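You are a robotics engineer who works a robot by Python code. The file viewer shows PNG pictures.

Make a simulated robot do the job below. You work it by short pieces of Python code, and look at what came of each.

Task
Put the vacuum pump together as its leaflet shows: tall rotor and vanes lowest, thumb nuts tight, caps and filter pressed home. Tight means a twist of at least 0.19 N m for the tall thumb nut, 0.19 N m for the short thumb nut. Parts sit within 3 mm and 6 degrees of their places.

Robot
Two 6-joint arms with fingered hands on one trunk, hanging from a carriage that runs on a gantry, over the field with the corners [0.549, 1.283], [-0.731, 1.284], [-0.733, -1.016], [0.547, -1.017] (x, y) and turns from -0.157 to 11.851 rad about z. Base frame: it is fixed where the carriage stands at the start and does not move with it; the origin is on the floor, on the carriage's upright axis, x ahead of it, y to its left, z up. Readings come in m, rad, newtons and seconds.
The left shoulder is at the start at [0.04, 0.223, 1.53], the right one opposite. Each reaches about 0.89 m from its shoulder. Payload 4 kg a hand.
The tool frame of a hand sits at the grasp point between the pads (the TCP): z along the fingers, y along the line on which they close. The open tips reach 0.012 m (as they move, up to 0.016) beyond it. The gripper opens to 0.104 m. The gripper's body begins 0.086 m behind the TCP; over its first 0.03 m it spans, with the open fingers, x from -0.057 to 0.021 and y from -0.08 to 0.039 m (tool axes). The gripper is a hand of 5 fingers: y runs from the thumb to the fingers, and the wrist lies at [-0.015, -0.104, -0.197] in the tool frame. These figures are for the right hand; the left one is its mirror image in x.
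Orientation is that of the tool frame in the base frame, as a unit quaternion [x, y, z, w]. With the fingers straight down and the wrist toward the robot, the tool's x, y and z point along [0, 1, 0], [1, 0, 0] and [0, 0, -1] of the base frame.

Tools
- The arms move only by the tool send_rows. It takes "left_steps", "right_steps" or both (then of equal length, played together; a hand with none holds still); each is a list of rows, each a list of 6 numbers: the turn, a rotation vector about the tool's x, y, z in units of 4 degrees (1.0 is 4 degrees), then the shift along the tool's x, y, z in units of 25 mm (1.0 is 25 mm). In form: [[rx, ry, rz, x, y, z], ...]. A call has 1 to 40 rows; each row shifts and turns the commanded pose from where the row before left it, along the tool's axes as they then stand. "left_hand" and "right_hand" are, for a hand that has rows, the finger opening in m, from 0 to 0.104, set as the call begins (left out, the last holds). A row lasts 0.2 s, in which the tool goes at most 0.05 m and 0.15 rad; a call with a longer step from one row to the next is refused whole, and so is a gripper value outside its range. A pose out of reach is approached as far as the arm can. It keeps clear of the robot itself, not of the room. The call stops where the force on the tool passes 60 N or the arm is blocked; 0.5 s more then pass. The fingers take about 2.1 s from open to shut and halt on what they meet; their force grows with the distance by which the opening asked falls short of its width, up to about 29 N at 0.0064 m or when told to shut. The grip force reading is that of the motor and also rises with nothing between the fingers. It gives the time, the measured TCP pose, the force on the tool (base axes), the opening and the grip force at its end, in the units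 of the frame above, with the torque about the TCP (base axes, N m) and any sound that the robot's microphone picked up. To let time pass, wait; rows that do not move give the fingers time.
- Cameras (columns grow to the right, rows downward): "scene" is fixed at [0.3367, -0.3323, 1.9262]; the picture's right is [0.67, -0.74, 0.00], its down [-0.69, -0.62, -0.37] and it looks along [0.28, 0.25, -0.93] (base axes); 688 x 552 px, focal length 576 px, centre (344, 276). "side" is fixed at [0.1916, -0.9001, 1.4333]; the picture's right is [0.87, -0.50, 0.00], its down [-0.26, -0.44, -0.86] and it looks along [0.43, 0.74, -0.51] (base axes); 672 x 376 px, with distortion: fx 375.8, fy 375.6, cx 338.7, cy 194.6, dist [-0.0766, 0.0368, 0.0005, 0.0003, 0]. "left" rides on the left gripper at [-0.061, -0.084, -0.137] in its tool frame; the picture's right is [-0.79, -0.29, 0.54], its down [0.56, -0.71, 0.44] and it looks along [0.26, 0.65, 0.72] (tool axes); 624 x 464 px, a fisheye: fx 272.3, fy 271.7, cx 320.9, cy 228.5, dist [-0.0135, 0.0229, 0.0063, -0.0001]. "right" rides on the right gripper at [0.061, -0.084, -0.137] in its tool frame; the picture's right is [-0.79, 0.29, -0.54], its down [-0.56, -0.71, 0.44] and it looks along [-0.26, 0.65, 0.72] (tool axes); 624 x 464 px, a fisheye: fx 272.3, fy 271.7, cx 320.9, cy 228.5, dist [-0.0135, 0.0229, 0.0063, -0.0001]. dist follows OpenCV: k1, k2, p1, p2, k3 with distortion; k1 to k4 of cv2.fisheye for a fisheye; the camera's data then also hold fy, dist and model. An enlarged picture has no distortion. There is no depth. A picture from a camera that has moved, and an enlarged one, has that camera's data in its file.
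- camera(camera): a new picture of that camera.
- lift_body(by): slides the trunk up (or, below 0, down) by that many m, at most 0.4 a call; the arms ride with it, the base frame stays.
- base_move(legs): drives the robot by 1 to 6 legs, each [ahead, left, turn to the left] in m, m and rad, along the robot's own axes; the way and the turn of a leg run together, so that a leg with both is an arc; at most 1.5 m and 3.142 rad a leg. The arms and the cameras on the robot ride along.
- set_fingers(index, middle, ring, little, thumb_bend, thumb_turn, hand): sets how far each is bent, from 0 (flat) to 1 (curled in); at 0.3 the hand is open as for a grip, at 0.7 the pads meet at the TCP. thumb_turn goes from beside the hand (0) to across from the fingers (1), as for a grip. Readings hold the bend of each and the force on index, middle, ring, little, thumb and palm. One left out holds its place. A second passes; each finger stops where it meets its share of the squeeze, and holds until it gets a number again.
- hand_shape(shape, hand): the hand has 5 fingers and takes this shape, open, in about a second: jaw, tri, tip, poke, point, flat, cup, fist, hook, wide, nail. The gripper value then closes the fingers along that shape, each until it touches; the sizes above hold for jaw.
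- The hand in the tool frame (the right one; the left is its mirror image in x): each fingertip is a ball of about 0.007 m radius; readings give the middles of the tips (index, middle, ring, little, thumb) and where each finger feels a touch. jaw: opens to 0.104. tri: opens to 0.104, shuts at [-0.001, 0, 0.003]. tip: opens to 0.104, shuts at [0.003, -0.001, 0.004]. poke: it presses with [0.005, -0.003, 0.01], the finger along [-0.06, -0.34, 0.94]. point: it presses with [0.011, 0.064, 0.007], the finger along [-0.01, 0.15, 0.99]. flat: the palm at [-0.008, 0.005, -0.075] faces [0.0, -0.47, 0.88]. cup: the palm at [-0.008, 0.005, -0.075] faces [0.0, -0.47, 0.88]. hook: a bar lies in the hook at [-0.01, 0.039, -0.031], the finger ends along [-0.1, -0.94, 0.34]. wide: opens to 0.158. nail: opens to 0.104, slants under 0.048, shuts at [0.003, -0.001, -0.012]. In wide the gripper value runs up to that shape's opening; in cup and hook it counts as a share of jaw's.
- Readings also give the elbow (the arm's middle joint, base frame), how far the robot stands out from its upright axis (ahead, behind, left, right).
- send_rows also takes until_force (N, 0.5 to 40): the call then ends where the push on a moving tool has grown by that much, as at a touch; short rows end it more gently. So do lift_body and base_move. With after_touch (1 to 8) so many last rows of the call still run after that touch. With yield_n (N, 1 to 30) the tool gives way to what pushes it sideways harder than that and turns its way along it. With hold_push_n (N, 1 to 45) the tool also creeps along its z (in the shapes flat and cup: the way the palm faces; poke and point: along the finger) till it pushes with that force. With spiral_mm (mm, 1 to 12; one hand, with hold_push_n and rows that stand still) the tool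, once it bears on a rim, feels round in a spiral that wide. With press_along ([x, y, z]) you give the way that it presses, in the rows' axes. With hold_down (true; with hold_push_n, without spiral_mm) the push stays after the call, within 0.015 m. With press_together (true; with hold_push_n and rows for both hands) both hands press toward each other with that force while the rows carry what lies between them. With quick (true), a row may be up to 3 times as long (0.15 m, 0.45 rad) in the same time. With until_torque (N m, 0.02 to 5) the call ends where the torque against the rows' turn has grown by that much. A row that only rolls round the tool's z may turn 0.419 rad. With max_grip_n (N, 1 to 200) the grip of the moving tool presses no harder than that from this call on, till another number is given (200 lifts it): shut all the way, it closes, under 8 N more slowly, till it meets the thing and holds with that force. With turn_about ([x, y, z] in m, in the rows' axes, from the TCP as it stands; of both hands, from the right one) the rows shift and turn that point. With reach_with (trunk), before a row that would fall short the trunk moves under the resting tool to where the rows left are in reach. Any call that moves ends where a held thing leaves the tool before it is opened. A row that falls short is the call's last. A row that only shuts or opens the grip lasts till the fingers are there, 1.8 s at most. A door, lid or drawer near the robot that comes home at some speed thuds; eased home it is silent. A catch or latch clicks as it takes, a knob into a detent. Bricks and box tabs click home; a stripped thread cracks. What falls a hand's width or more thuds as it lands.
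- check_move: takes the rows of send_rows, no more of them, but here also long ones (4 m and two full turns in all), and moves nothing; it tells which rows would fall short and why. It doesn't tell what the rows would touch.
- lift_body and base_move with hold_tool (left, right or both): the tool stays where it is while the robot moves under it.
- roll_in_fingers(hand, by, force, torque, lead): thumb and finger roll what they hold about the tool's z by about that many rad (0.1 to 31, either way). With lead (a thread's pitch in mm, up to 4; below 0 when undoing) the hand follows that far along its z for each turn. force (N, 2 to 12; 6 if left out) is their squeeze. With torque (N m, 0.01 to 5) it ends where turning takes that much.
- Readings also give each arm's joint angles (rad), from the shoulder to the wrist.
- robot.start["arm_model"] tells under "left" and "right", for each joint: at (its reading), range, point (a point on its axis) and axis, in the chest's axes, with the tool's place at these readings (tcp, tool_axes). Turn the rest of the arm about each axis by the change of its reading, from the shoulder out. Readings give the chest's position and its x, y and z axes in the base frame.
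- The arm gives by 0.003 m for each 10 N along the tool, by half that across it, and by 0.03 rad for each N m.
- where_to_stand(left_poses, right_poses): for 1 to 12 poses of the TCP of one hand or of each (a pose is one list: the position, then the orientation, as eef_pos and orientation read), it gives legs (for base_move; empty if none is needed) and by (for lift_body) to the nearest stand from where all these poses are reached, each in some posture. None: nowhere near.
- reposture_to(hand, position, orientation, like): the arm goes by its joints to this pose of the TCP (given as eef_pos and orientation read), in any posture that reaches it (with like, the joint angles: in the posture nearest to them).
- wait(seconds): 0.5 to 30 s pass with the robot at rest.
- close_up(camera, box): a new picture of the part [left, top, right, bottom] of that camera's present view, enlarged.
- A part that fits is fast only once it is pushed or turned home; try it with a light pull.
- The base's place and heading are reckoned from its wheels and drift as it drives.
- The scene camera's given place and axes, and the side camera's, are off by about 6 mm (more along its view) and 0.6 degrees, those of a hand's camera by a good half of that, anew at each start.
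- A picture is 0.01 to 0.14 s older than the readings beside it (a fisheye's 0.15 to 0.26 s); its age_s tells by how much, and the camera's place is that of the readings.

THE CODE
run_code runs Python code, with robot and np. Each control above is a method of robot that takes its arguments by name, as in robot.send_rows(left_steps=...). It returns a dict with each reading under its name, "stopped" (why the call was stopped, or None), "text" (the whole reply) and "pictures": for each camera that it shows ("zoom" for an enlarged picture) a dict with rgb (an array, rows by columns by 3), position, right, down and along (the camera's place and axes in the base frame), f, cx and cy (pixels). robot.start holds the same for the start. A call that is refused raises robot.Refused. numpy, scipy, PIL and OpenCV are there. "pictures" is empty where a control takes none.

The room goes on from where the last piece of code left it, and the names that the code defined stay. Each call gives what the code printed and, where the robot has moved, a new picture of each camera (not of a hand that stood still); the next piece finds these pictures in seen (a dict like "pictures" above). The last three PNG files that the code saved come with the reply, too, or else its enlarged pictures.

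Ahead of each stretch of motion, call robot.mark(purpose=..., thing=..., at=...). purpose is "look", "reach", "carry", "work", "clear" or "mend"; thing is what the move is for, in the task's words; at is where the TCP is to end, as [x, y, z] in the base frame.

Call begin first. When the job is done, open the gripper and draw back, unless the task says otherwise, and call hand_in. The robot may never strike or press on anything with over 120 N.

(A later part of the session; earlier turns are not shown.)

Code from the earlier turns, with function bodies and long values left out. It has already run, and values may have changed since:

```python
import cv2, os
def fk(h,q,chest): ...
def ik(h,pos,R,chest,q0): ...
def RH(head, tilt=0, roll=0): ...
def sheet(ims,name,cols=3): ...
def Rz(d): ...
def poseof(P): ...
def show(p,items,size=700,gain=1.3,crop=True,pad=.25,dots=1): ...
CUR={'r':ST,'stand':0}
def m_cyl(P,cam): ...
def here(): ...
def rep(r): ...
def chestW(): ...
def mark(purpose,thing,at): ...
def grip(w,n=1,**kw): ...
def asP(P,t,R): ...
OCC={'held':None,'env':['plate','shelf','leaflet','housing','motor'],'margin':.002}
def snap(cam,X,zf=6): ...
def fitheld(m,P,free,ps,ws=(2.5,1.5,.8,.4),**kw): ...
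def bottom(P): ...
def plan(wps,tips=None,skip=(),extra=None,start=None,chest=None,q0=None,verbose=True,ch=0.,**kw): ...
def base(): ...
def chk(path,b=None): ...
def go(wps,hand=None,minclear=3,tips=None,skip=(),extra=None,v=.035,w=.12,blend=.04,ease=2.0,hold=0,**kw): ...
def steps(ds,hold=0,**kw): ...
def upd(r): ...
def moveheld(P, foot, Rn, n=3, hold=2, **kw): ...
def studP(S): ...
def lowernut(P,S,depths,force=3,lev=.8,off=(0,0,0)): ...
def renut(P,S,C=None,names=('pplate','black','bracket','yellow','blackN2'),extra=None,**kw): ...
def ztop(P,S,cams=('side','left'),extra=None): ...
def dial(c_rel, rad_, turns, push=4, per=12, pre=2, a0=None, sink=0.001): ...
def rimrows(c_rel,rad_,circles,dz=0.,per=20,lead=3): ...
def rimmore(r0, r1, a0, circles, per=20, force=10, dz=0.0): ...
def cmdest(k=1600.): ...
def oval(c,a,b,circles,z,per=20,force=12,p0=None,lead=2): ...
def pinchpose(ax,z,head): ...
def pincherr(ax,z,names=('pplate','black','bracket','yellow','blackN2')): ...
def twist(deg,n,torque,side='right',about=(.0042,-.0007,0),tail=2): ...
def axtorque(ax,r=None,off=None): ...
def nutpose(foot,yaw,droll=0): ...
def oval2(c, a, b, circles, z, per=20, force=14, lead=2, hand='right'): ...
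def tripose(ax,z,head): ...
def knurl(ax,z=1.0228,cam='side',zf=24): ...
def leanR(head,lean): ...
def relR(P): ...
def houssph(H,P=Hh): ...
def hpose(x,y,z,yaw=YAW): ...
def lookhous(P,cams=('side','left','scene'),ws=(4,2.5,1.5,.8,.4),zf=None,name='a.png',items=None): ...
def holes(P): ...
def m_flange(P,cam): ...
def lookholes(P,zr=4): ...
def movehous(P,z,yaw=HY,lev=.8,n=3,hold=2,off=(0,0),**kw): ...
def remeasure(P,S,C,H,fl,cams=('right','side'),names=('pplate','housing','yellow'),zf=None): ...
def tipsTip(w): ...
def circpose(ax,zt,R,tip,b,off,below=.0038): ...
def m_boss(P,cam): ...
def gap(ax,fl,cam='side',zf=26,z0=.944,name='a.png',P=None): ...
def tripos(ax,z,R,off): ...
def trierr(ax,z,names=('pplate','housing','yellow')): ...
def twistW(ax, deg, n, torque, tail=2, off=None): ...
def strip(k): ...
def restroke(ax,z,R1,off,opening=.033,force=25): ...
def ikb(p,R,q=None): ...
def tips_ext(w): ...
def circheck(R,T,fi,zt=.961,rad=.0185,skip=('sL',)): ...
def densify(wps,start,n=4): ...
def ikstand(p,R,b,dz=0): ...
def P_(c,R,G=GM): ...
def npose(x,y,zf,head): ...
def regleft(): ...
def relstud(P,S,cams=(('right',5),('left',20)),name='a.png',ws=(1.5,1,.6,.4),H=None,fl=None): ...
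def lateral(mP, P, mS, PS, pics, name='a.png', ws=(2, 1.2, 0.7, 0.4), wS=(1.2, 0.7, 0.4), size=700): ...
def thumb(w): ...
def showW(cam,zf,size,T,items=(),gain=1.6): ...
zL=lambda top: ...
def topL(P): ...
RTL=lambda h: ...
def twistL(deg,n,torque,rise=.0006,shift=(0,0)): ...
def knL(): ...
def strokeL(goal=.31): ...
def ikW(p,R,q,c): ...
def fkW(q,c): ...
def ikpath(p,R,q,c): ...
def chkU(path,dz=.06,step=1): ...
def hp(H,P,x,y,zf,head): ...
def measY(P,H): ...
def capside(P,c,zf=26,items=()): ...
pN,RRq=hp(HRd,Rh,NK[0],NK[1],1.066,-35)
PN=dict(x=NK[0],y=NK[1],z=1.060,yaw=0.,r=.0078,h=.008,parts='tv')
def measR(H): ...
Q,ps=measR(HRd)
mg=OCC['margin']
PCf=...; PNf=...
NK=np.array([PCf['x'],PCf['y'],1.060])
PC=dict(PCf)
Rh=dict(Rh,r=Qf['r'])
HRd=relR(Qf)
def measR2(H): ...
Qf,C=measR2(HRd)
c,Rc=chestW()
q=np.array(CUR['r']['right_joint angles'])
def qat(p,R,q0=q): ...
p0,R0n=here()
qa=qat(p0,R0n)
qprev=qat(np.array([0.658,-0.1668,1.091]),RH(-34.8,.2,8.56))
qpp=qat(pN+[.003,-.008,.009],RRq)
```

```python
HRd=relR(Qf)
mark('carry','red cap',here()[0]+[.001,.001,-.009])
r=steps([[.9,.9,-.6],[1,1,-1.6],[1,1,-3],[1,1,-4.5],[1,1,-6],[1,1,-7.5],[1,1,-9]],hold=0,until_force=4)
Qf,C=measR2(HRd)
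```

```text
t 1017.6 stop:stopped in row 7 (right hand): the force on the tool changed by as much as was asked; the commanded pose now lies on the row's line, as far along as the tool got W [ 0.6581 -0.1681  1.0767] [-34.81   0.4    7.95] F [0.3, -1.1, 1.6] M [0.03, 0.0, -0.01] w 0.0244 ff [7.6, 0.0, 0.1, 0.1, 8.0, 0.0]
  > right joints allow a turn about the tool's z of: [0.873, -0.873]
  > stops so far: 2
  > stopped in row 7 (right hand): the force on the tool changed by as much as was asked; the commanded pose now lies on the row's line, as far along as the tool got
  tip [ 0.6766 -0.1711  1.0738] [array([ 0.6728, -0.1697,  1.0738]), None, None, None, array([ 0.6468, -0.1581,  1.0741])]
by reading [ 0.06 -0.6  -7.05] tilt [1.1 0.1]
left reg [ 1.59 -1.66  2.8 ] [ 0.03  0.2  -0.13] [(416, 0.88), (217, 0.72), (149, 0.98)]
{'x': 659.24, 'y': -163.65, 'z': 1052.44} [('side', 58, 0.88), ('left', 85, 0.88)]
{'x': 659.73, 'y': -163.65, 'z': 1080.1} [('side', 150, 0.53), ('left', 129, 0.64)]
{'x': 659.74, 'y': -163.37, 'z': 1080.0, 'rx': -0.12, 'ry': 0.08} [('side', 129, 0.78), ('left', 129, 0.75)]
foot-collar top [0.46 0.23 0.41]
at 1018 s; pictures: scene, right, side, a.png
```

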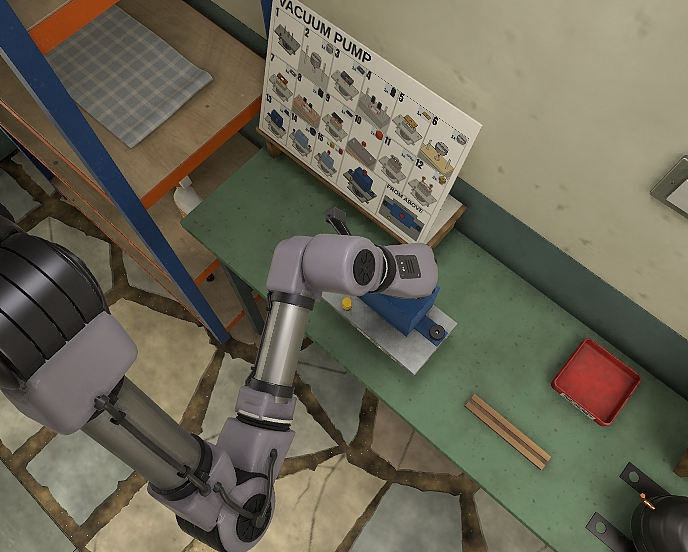

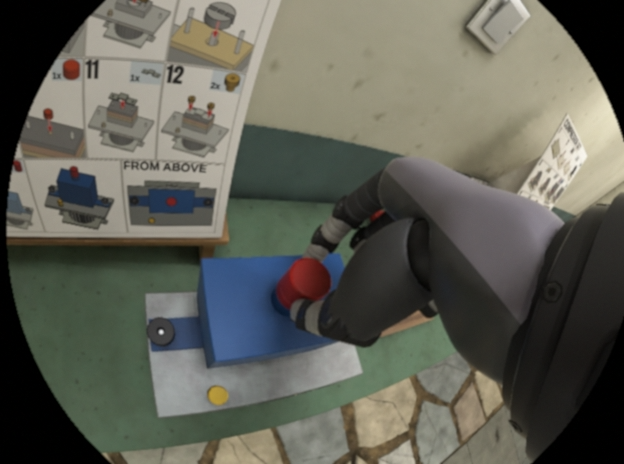

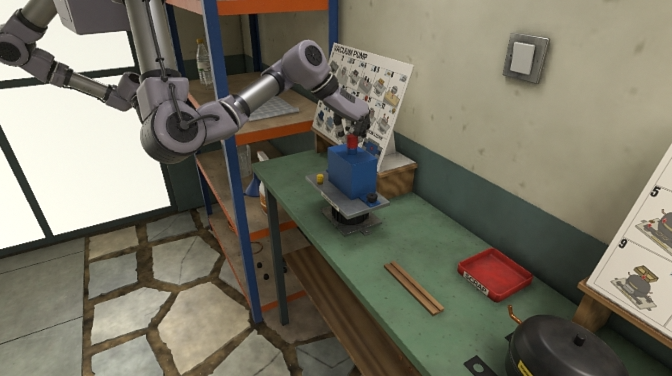

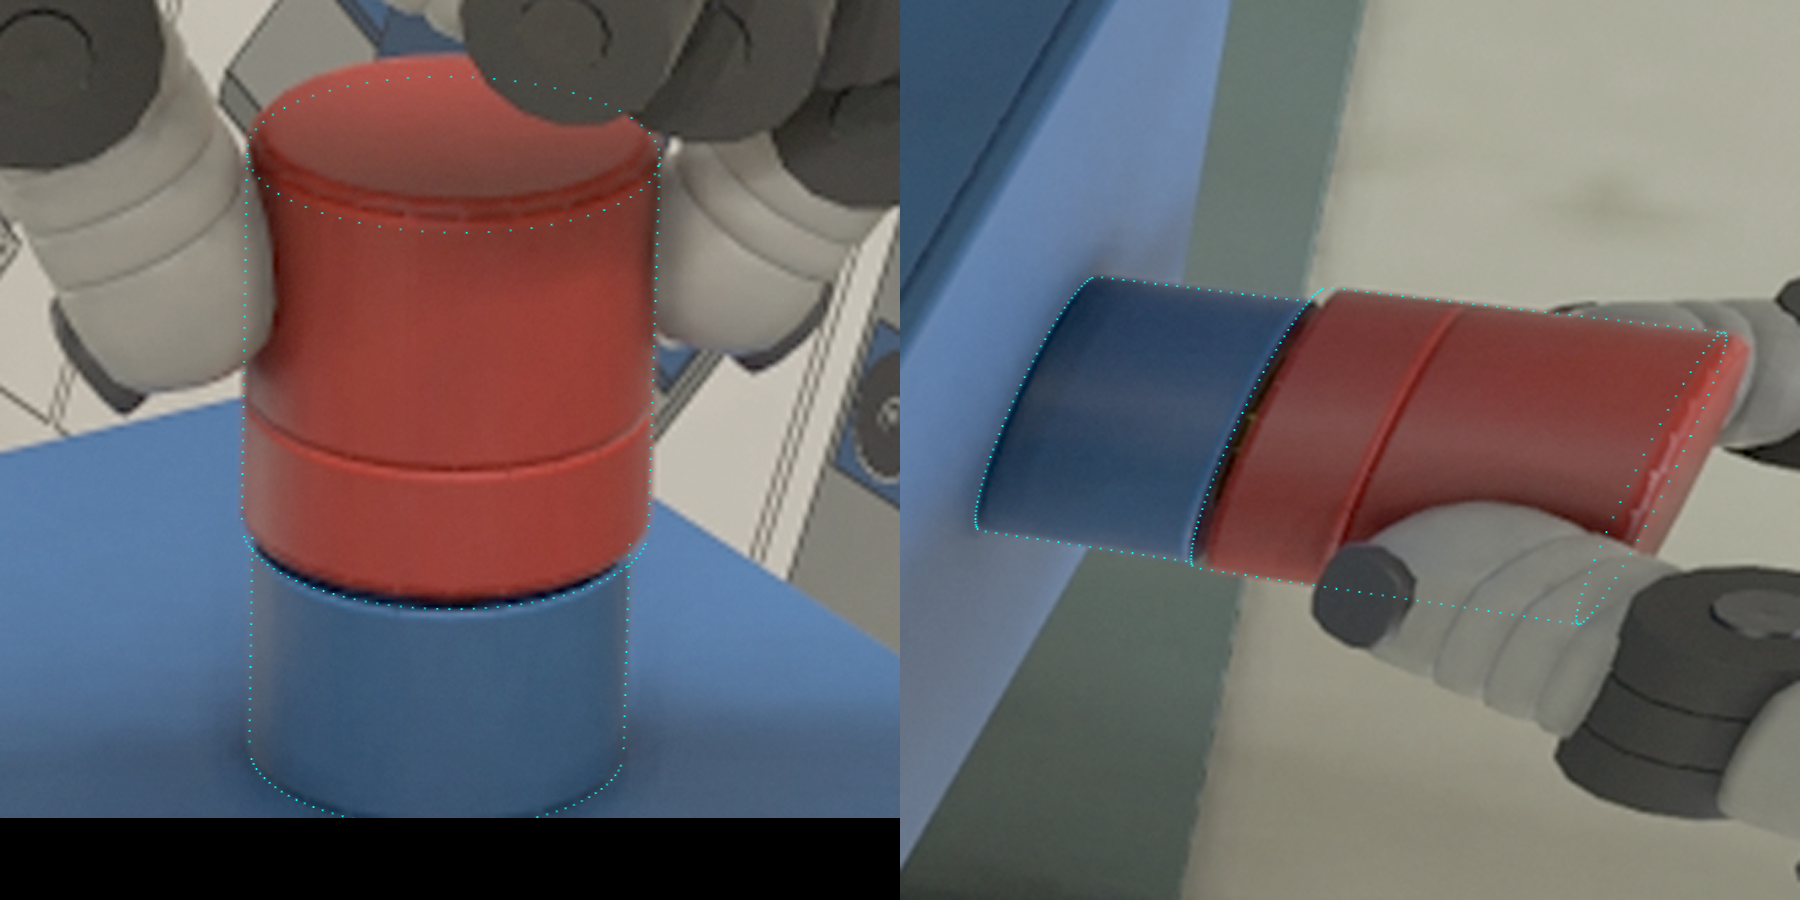

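```python
mark('work','red cap',here()[0]+[0,0,-.005])
r=grip(0,2,max_grip_n=21)
r=steps([[0,0,-k] for k in range(1,10)],hold=0,until_force=18)
print(r.get('sound'))
```

```text
t 1018.4 stop:None W [ 0.658  -0.1679  1.0766] [-34.81   0.34   7.84] F [-0.8, 0.3, 1.5] M [0.0, -0.01, 0.02] w 0.0216 ff [19.5, 0.0, 0.0, 0.0, 20.0, 0.0]
  > right joints allow a turn about the tool's z of: [0.873, -0.873]
  > stops so far: 2
  tips [[0.0064, 0.0163, 0.0034], [-0.0101, -0.003, -0.0584], [-0.0272, -0.0046, -0.0649], [-0.043, -0.0067, -0.0699], [-0.0012, -0.0188, 0.0014]] grip 20.6 bend [0.63, 1.0, 1.0, 1.0, 0.61, 1.0]
t 1020.8 stop:stopped in row 9 (right hand): the force on the tool changed by as much as was asked; the commanded pose now lies on the row's line, as far along as the tool got W [ 0.6582 -0.1675  1.0743] [-34.56   0.42   7.94] F [-2.0, 1.8, 3.7] M [0.01, 0.04, -0.03] w 0.0219 ff [19.2, 0.0, 0.1, 0.0, 20.2, 0.0]
  > right joints allow a turn about the tool's z of: [0.873, -2.269]
  > heard: snap
  > stops so far: 2
  > stopped in row 9 (right hand): the force on the tool changed by as much as was asked; the commanded pose now lies on the row's line, as far along as the tool got
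  tip [ 0.6758 -0.1705  1.0716] [array([ 0.6717, -0.1696,  1.0717]), None, None, None, array([ 0.6459, -0.1592,  1.0718])]
None
at 1021 s; pictures: scene, side
```

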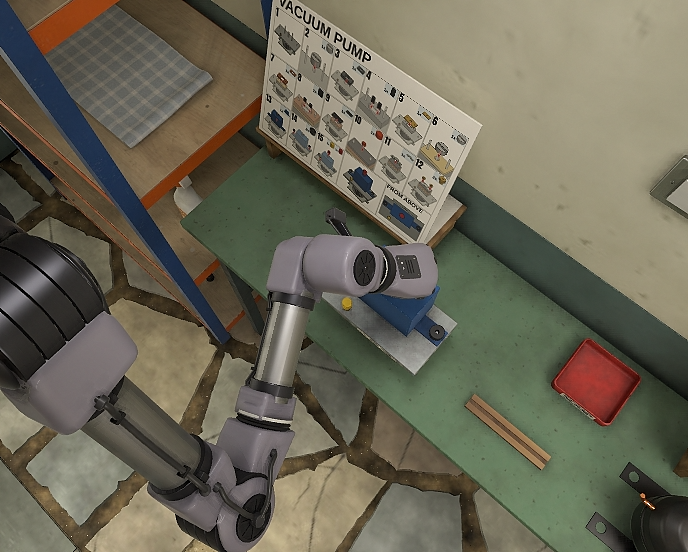

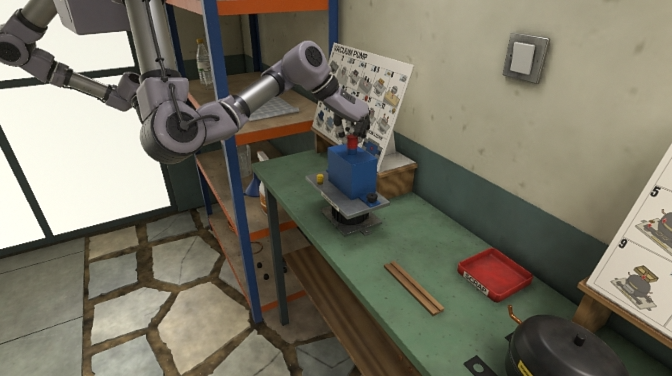

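```python
def lookR(name='a.png'):
    ps=[snap(k,NK+[0,0,.002],z) for k,z in(('side',14),('left',13))]
    Ps=dict(Rh,x=NK[0],y=NK[1],z=PC['z']+Rh['h'],rx=0,ry=0,yaw=0)
    ims=[show(p,[(m_cyl,dict(Ps,parts='t')),(m_cyl,dict(PC,parts='b'))],700,pad=.15,dots=.5,gain=1.6) for p in ps];return ims
i1=lookR()
mark('work','red cap',here()[0]+[0,0,.003])
r=steps([[0,0,.45*k] for k in range(1,7)],hold=3,until_force=7)
i2=lookR();sheet(i1+i2,'a.png',2)
```

```text
t 1022.8 stop:None W [ 0.658  -0.1676  1.0772] [-34.55   0.31   8.  ] F [1.0, 3.3, -3.0] M [0.04, 0.01, -0.02] w 0.0219 ff [19.1, 0.1, 0.0, 0.0, 18.5, 0.0]
  > right joints allow a turn about the tool's z of: [0.873, -0.873]
  > stops so far: 2
  tip [ 0.6756 -0.1706  1.0745] [array([ 0.6717, -0.1688,  1.076 ]), None, None, None, array([ 0.6455, -0.1598,  1.0738])]
at 1023 s; pictures: scene, side, a.png
```

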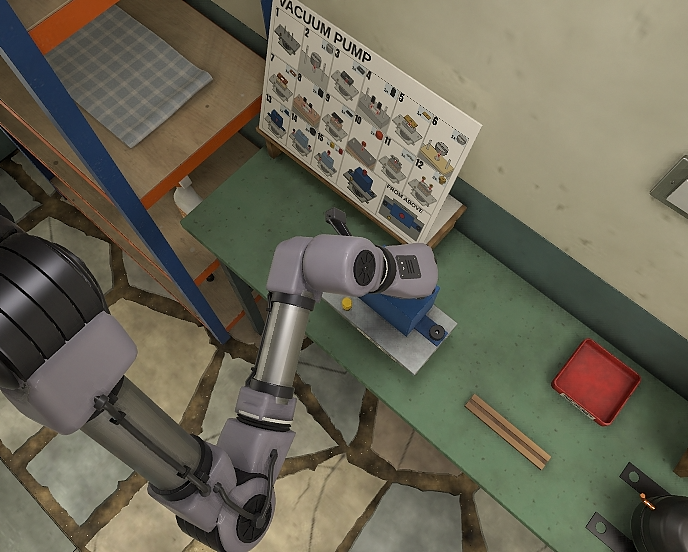

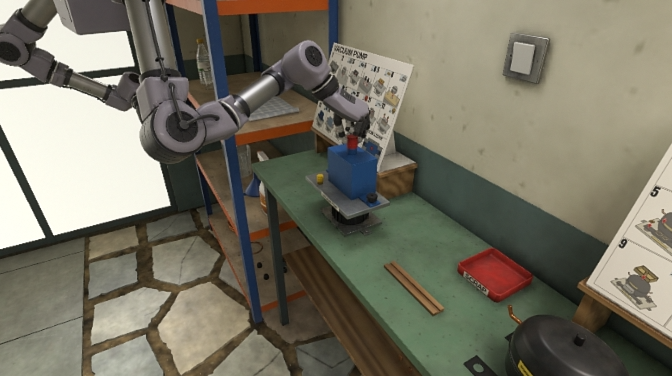

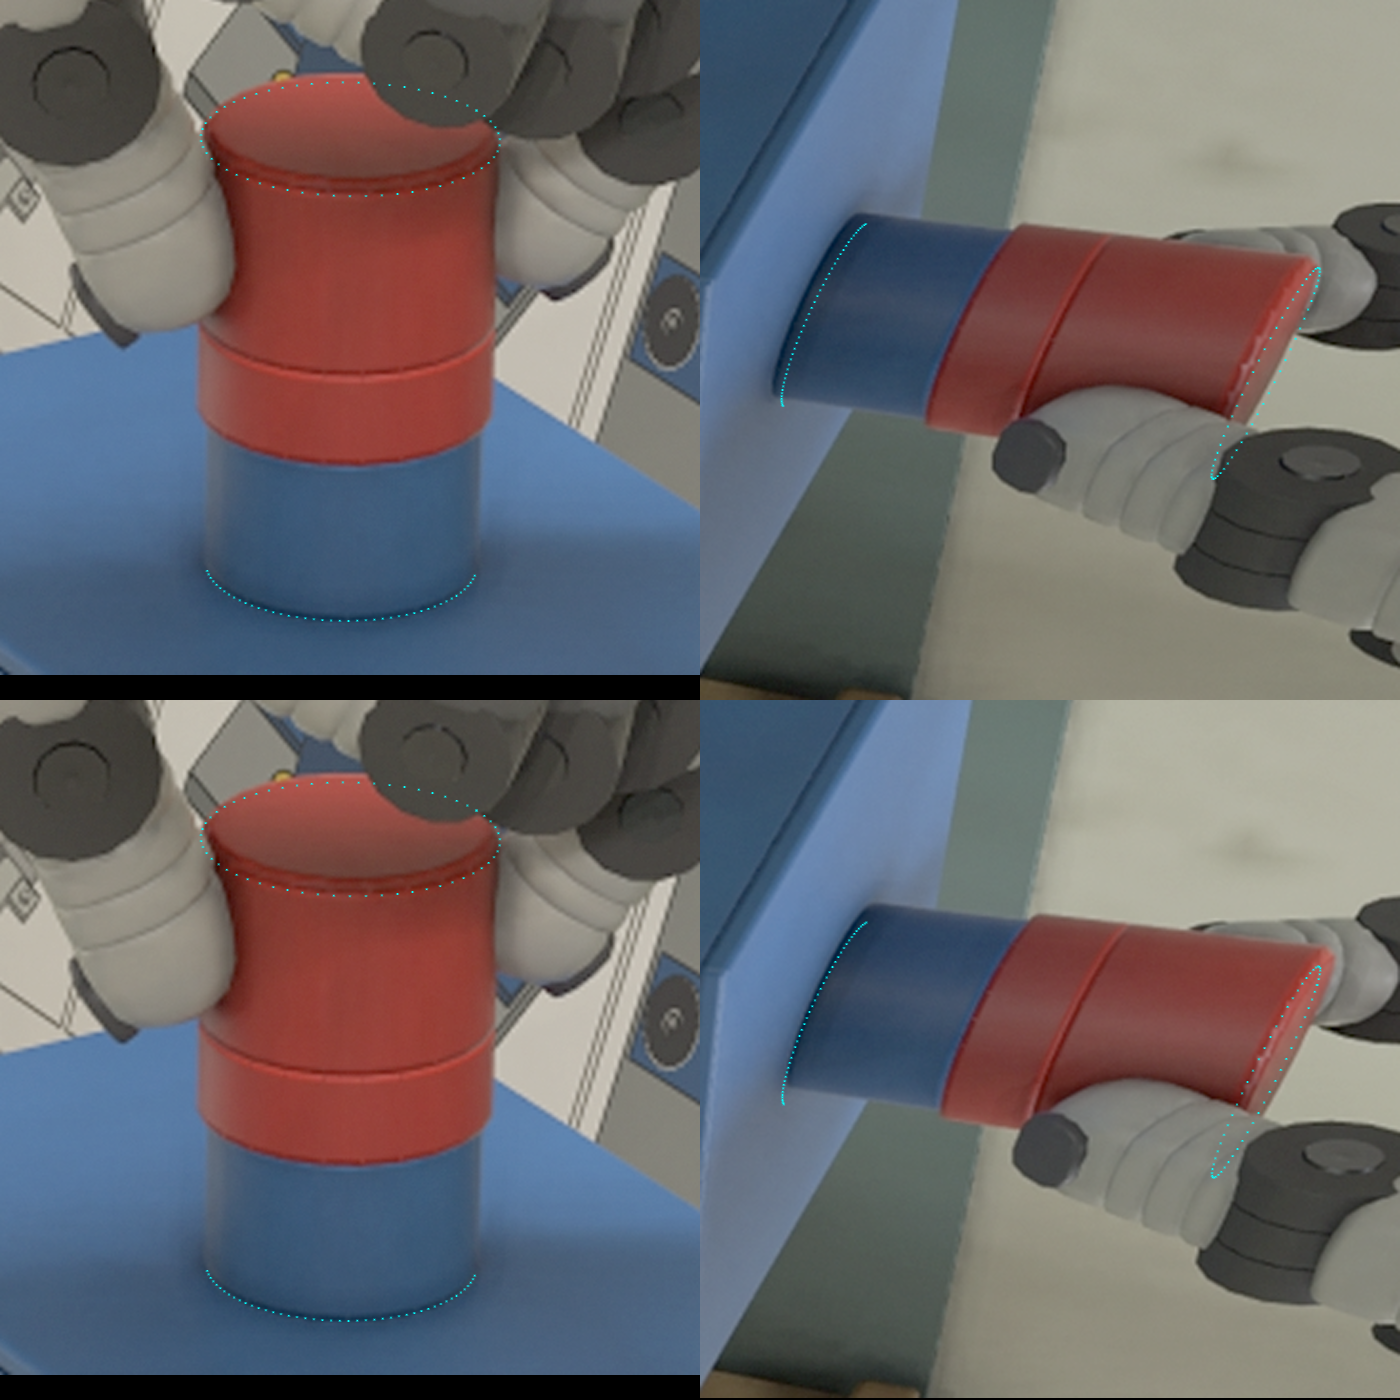

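```python
p0,R0n=here();T=tipsTip(.056)
print(np.round(T,4))
for e,h in(((.56,-.10,1.15),-35),((.55,-.05,1.15),-35),((.52,-.08,1.13),-35),((.58,-.16,1.15),-35),((.54,-.16,1.13),-35),((.60,-.10,1.18),-35)):
    w=[(p0+[0,0,.04],R0n),(np.array(e),RH(h,.3,8))]
    print(e,h);path=plan(w,tips=T,skip=('neck',),blend=.015);print('  ',chk(path))
```

```text
[[ 0.0087  0.034   0.0046]
 [-0.0098 -0.0039 -0.0421]
 [-0.026  -0.0078 -0.0505]
 [-0.0428 -0.0112 -0.057 ]
 [-0.0005 -0.0368  0.0032]]
(0.56, -0.1, 1.15) -35
7 rows ikerr 0.0204 margins [0.82 0.38 0.   2.43 0.29 1.82] |j6|>1.40 qend [-0.24 -0.02  2.51 -0.43 -1.72  0.65] 
   [(34.8, 'housing', 't', 0.0), (111.7, 'leaflet', 'i', 0.0), (116.1, 'inlet', 't', 0.0), (129.2, 'flange', 't', 0.0), (131.9, 'nutL', 't', 0.0), (132.3, 'nutR', 'i', 0.0)]
   right hand would fall short: row 5, 6, 7 (row 5: joint 3 at its end (1 is at the shoulder); short by 0.004 m and 0.0 rad; the last pose is in reach with the trunk moved by 0.05 m; with reach_with the robot looks for a place from which the rows are in reach)
(0.55, -0.05, 1.15) -35
8 rows ikerr 0.0141 margins [0.85 0.   0.   2.21 0.32 1.82] |j6|>1.40 qend [-0.22 -0.4   2.51 -0.66 -1.58  0.38] 
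   [(35.0, 'housing', 't', 0.0), (111.8, 'leaflet', 'i', 0.0), (116.2, 'inlet', 't', 0.0), (129.3, 'flange', 't', 0.0), (132.0, 'nutL', 't', 0.0), (132.5, 'nutR', 'i', 0.0)]
   right hand would fall short: row 6, 7, 8 (row 6: joint 3 at its end (1 is at the shoulder); short by 0.005 m and 0.0 rad; no clear posture reaches the last pose from here; it does with the tool turned by [0.157, 0.209, 0.035] rad about the base axes; with reach_with the robot looks for a place from which the rows are in reach)
(0.52, -0.08, 1.13) -35
8 rows ikerr 0.0276 margins [0.76 0.1  0.   2.26 0.4  1.82] |j6|>1.40 qend [-0.39 -0.3   2.51 -0.6  -1.47  0.51] 
   [(35.0, 'housing', 't', 0.0), (111.8, 'leaflet', 'i', 0.0), (116.2, 'inlet', 't', 0.0), (129.3, 'flange', 't', 0.0), (132.0, 'nutL', 't', 0.0), (132.5, 'nutR', 'i', 0.0)]
   right hand would fall short: row 6, 7, 8 (row 6: joint 3 at its end (1 is at the shoulder); short by 0.028 m and 0.0 rad; the last pose is in reach with the trunk moved by 0.05 m; with reach_with the robot looks for a place from which the rows are in reach)
(0.58, -0.16, 1.15) -35
6 rows ikerr 0.0174 margins [0.5  0.97 0.   2.73 0.48 1.3 ] |j6|>1.41 qend [-0.55  0.82  2.51  0.04 -1.53  1.44] 
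   [(38.6, 'housing', 't', 0.0), (112.8, 'leaflet', 'i', 0.0), (119.6, 'inlet', 't', 0.0), (132.9, 'flange', 't', 0.0), (135.1, 'nutL', 't', 0.0), (135.5, 'nutR', 'i', 0.0)]
   right hand would fall short: row 5, 6 (row 5: joint 3 at its end (1 is at the shoulder); short by 0.015 m and 0.0 rad; the last pose is in reach with the trunk moved by 0.05 m; with reach_with the robot looks for a place from which the rows are in reach)
(0.54, -0.16, 1.13) -35
7 rows ikerr 0.0217 margins [0.15 0.97 0.   2.67 0.54 1.02] |j6|>1.28 qend [-1.01  1.18  2.51 -0.19 -1.28  1.98] 
   [(38.7, 'housing', 't', 0.0), (112.9, 'leaflet', 'i', 0.0), (119.7, 'inlet', 't', 0.0), (133.0, 'flange', 't', 0.0), (135.2, 'nutL', 't', 0.0), (135.6, 'nutR', 'i', 0.0)]
   right hand would fall short: row 5, 6, 7 (row 5: joint 3 at its end (1 is at the shoulder); short by 0.01 m and 0.0 rad; the last pose is in reach with the trunk moved by 0.05 m; with reach_with the robot looks for a place from which the rows are in reach)
(0.6, -0.1, 1.18) -35
7 rows ikerr 0.0084 margins [0.85 0.51 0.   2.55 0.12 1.83] |j6|>1.41 qend [-0.08  0.1   2.51 -0.31 -1.89  0.69] 
   [(38.2, 'housing', 't', 0.0), (112.7, 'leaflet', 'i', 0.0), (119.2, 'inlet', 't', 0.0), (132.5, 'flange', 't', 0.0), (134.8, 'nutL', 't', 0.0), (135.2, 'nutR', 'i', 0.0)]
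   right hand would fall short: row 6, 7 (row 6: joint 3 at its end (1 is at the shoulder); short by 0.009 m and 0.0 rad; another posture of the arm reaches the last pose; with reach_with the robot looks for a place from which the rows are in reach)
at 1023 s; pictures: scene, side
```

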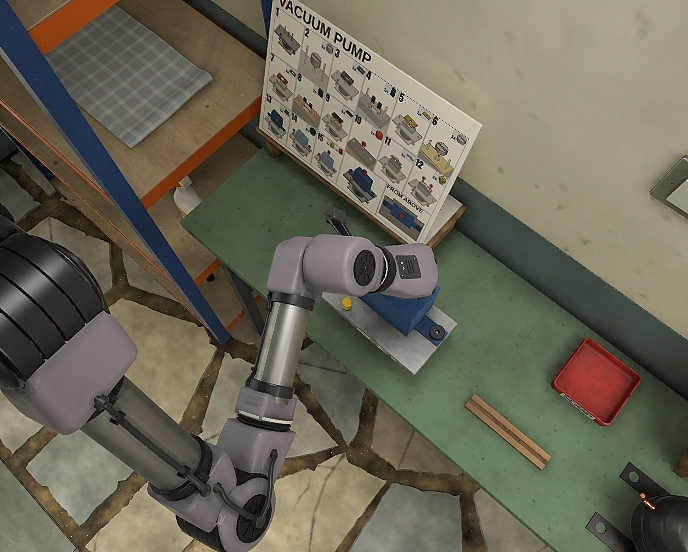

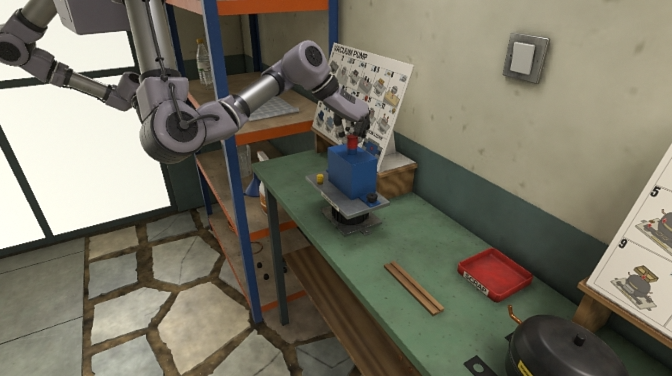

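```python
print(CUR['r'].get('stands out'),[k for k in CUR['r'].keys()])
w=[(p0+[0,0,.035],R0n),(p0+[0,0,.07],R0n)]
path=plan(w,tips=T,skip=('neck',),blend=.015);t=chk(path);print(t)
if t.startswith('every row') and plan.err<.002:
    mark('clear','red cap',p0+[0,0,.07])
    r=grip(.058,1,max_grip_n=200)
    assert max(r['right_finger forces'])<.6 and r['right_width']>.045
    r=go(w,tips=T,skip=('neck',),blend=.015)
```

```text
[0.434, 0.275, 0.432, 0.488] ['stopped', 'text', 't', 'left_eef_pos', 'left_orientation', 'left_wrist_force', 'left_moment', 'left_width', 'left_finger_force', 'left_shape', 'left_bend', 'left_finger forces', 'left_fingertips', 'left_joint angles', 'left_elbow', 'right_eef_pos', 'right_orientation', 'right_wrist_force', 'right_moment', 'right_width', 'right_finger_force', 'right_shape', 'right_bend', 'right_finger forces', 'right_fingertips', 'right_joint angles', 'right_elbow', 'trunk travel left (down, up)', 'robot x, y, heading', 'stands out', 'chest position', 'chest axes', 'pictures', 'arm_model', "left joints allow a turn about the tool's z of", "right joints allow a turn about the tool's z of", 'left_mean force', 'right_mean force', 'right_touch', 'stopped in row 15 (right hand)', 'right hand out of reach, approached as far as the arm can', 'stopped in row 21 (right hand)', 'stopped in row 5 (right hand)', 'stopped in row 8 (right hand)', 'heard', 'stopped in row 4 (right hand)', 'stopped in row 9 (right hand)', 'stopped in row 3 (right hand)', 'stopped in row 2 (right hand)', 'stops so far', 'stopped in leg 1', 'stopped in row 6 (right hand)', 'stopped in row 16 (right hand)', 'stopped in row 1 (right hand)', 'fingers rolled', 'strokes', 'stopped in row 17 (right hand)', 'stopped in row 7 (right hand)', 'stopped in row 10 (right hand)',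 'stopped in row 18 (right hand)', 'stopped in row 26 (right hand)']
5 rows ikerr 0.0000 margins [0.85 0.97 0.16 2.68 0.46 1.72] |j6|>1.40 qend [-0.28  0.78  2.36  0.19 -1.55  1.28] 
   [(36.6, 'housing', 't', 0.0), (112.2, 'leaflet', 'i', 0.0), (117.7, 'inlet', 't', 0.0), (130.9, 'flange', 't', 0.0), (133.4, 'nutL', 't', 0.0), (133.8, 'nutR', 'i', 0.0)]
every row is in reach
t 1025.0 stop:None W [ 0.658  -0.1676  1.0771] [-34.56   0.52   7.89] F [-0.1, 0.0, -0.4] M [-0.03, 0.0, -0.02] w 0.0575 ff [0.1, 0.0, 0.0, 0.0, 0.0, 0.0]
  > right joints allow a turn about the tool's z of: [0.873, -0.873]
  > stops so far: 2
  tips [[0.0089, 0.0349, 0.0039], [-0.0104, -0.0036, -0.0471], [-0.0264, -0.0072, -0.0549], [-0.042, -0.0099, -0.0623], [0.0, -0.0366, 0.0027]] grip 0.0 bend [0.49, 0.93, 0.95, 0.96, 0.48, 1.0]
5 rows ikerr 0.0000 margins [0.85 0.96 0.16 2.68 0.45 1.72] |j6|>1.40 qend [-0.28  0.77  2.36  0.18 -1.55  1.28] 
   [(36.4, 'housing', 't', 0.0), (112.2, 'leaflet', 'i', 0.0), (117.5, 'inlet', 't', 0.0), (130.7, 'flange', 't', 0.0), (133.2, 'nutL', 't', 0.0), (133.8, 'nutR', 'i', 0.0)]
t 1026.4 stop:None W [ 0.6589 -0.1689  1.1484] [-34.71   0.31   8.25] F [0.1, -0.4, -0.3] M [0.01, 0.0, -0.02] w 0.0577 ff [0.0, 0.0, 0.1, 0.0, 0.0, 0.0]
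  > right joints allow a turn about the tool's z of: [0.524, 0.0]
  > stops so far: 2
  miss mm [ 0.9 -1.3  1.2] deg [ 0.21 -0.14 -0.15]
at 1026 s; pictures: scene, right, side
```

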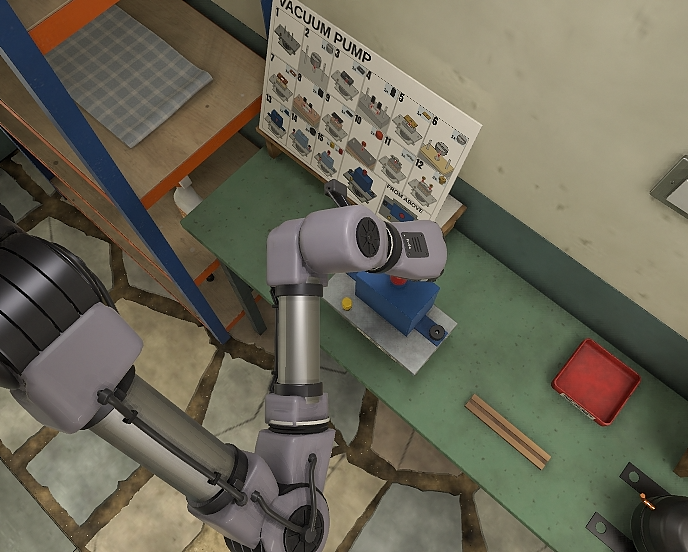

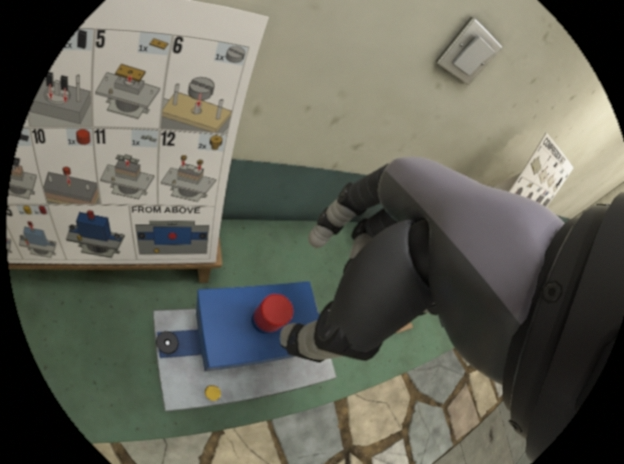

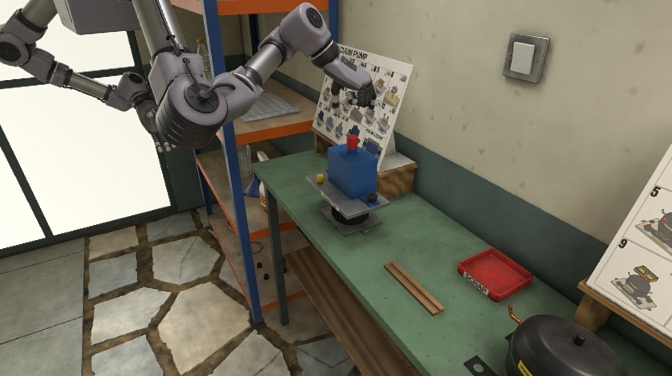

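```python
regleft()
c0=np.array([.655,-.163,.98])
ims=[]
for k,X,z in(('side',c0,4.2),('left',c0,3.6),('right',np.array([.645,-.15,1.0]),2.0)):
    p=snap(k,X,z);ims.append(show(p,[],800,crop=False,gain=1.4))
pz=robot.close_up(camera='right',box=[5,185,225,285])['pictures']['zoom']
ims.append(cv2.resize(pz['rgb'],None,fx=800/pz['rgb'].shape[1],fy=800/pz['rgb'].shape[1]))
sheet(ims,'a.png',2)
print(base(), CUR['r']['left_eef_pos'], CUR['r']['left_width'])
```

```text
left reg [ 1.31 -1.07  2.56] [-0.02  0.26 -0.15] [(410, 0.88), (216, 0.72), (149, 0.97)]
[0.1989 0.1775 9.8696] [0.266, 0.2892, 1.026] 0.1037
at 1026 s; pictures: a.png
```

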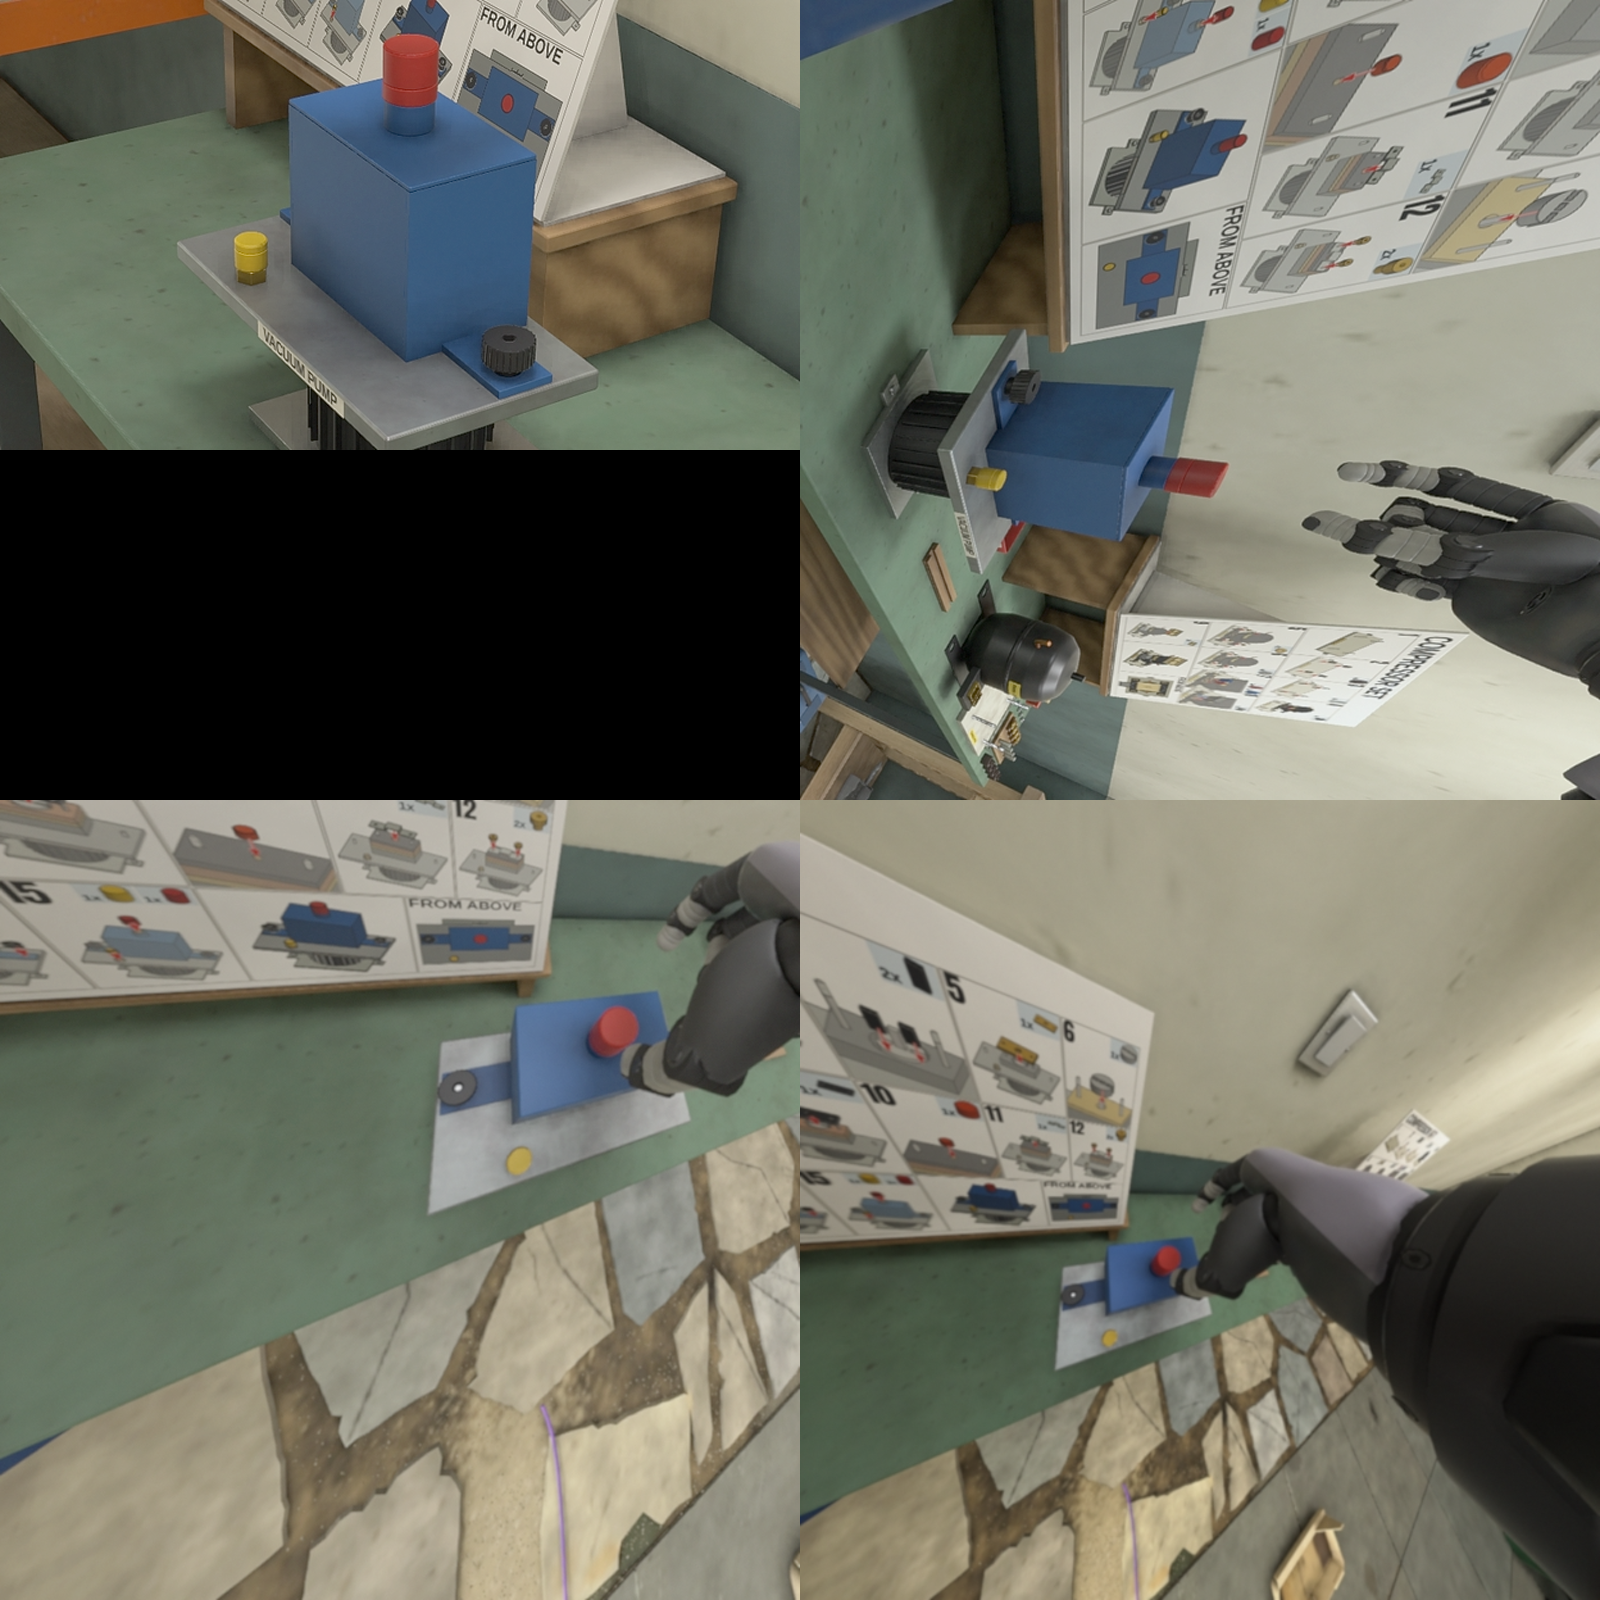

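```python
b=base();h=np.radians(b[2]);p,_=here()
mark('clear','vacuum pump',p-.2*np.array([np.cos(h),np.sin(h),0]))
r=upd(robot.base_move(legs=[[-.2,0,0]]));rep(r);print(base())
ims=[show(snap(k,np.array([.655,-.163,.98]),z),[],800,crop=False,gain=1.3) for k,z in(('scene',3.6),('side',4.2))]
sheet(ims,'a.png',2)
```

```text
t 1028.2 stop:None W [ 0.465  -0.2022  1.1471] [-34.71   0.31   8.25] F [0.0, 0.9, -1.0] M [-0.02, 0.0, 0.03] w 0.0577 ff [0.1, 0.1, 0.0, 0.0, 0.0, 0.0]
  > stops so far: 2
[0.006  0.1426 9.7886]
at 1028 s; pictures: scene, right, left, side, a.png
```

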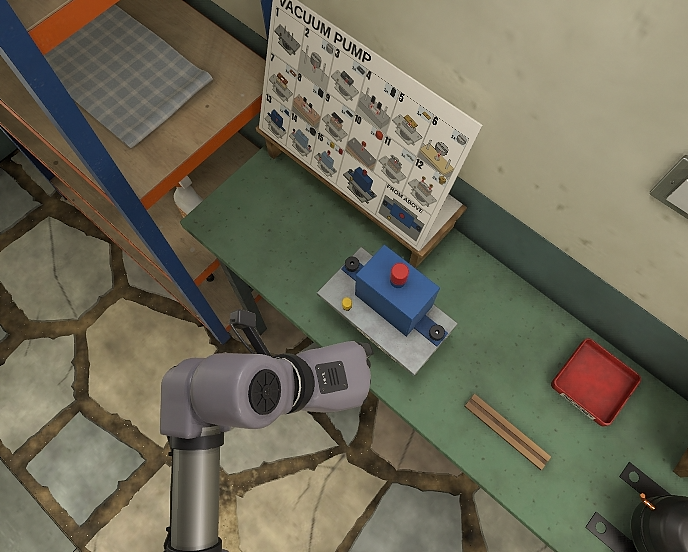

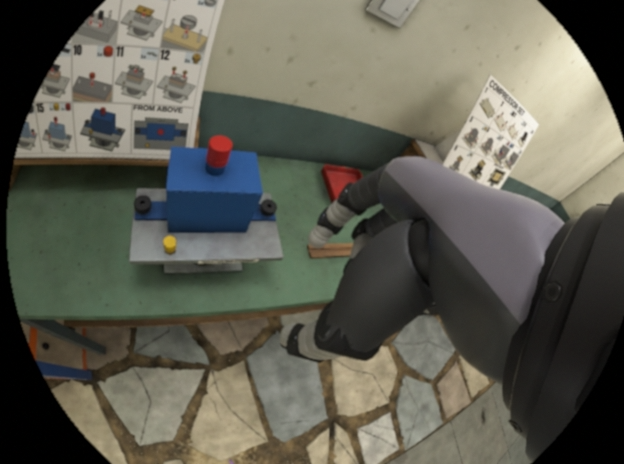

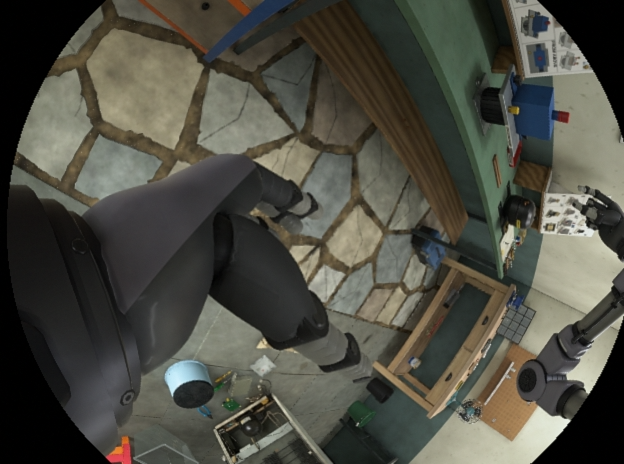

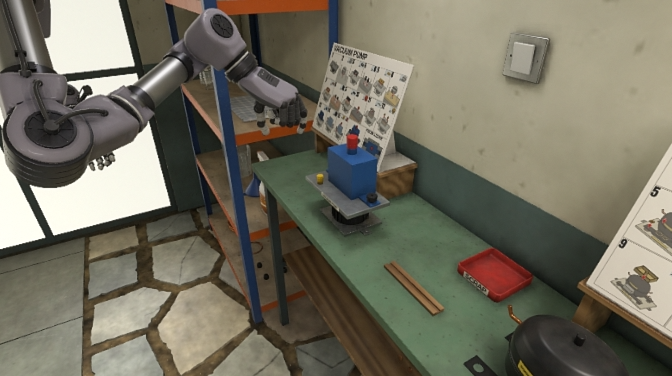

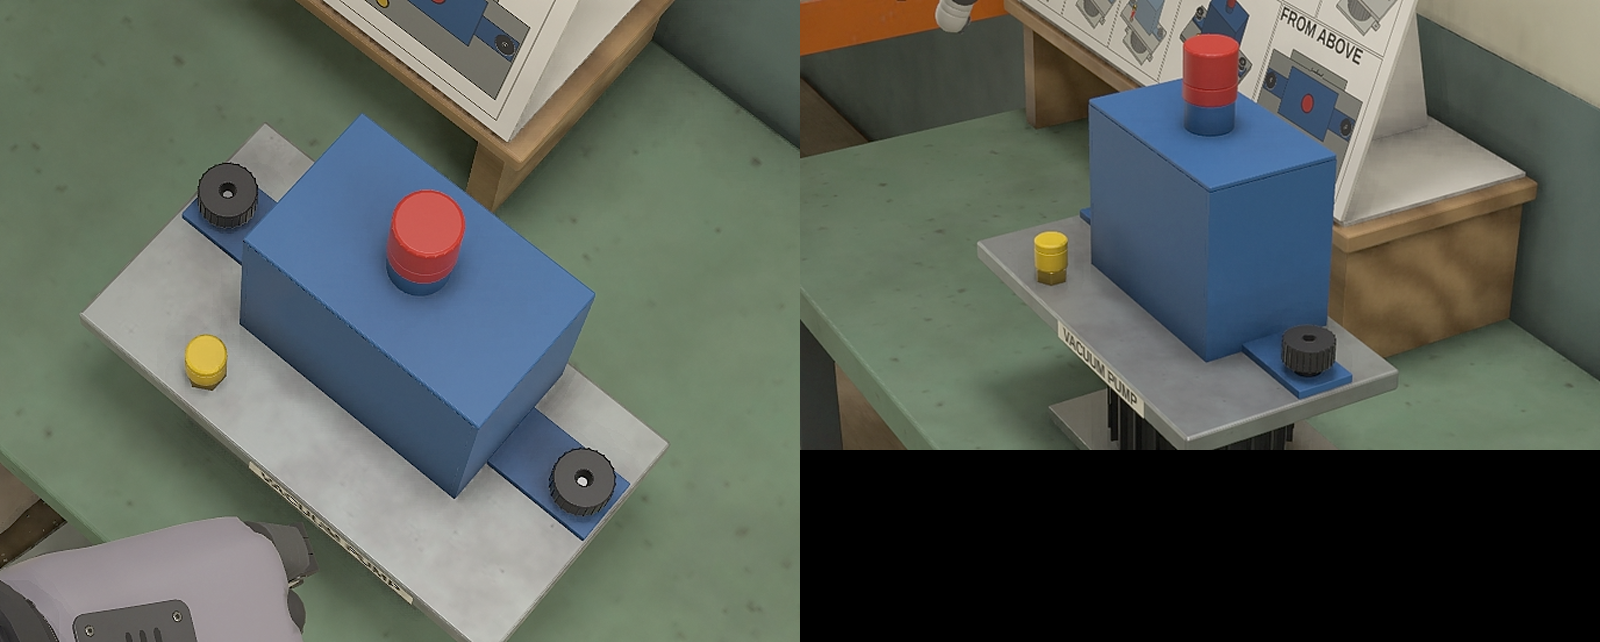

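Request:
hand_in()

```text
Handed in.
```

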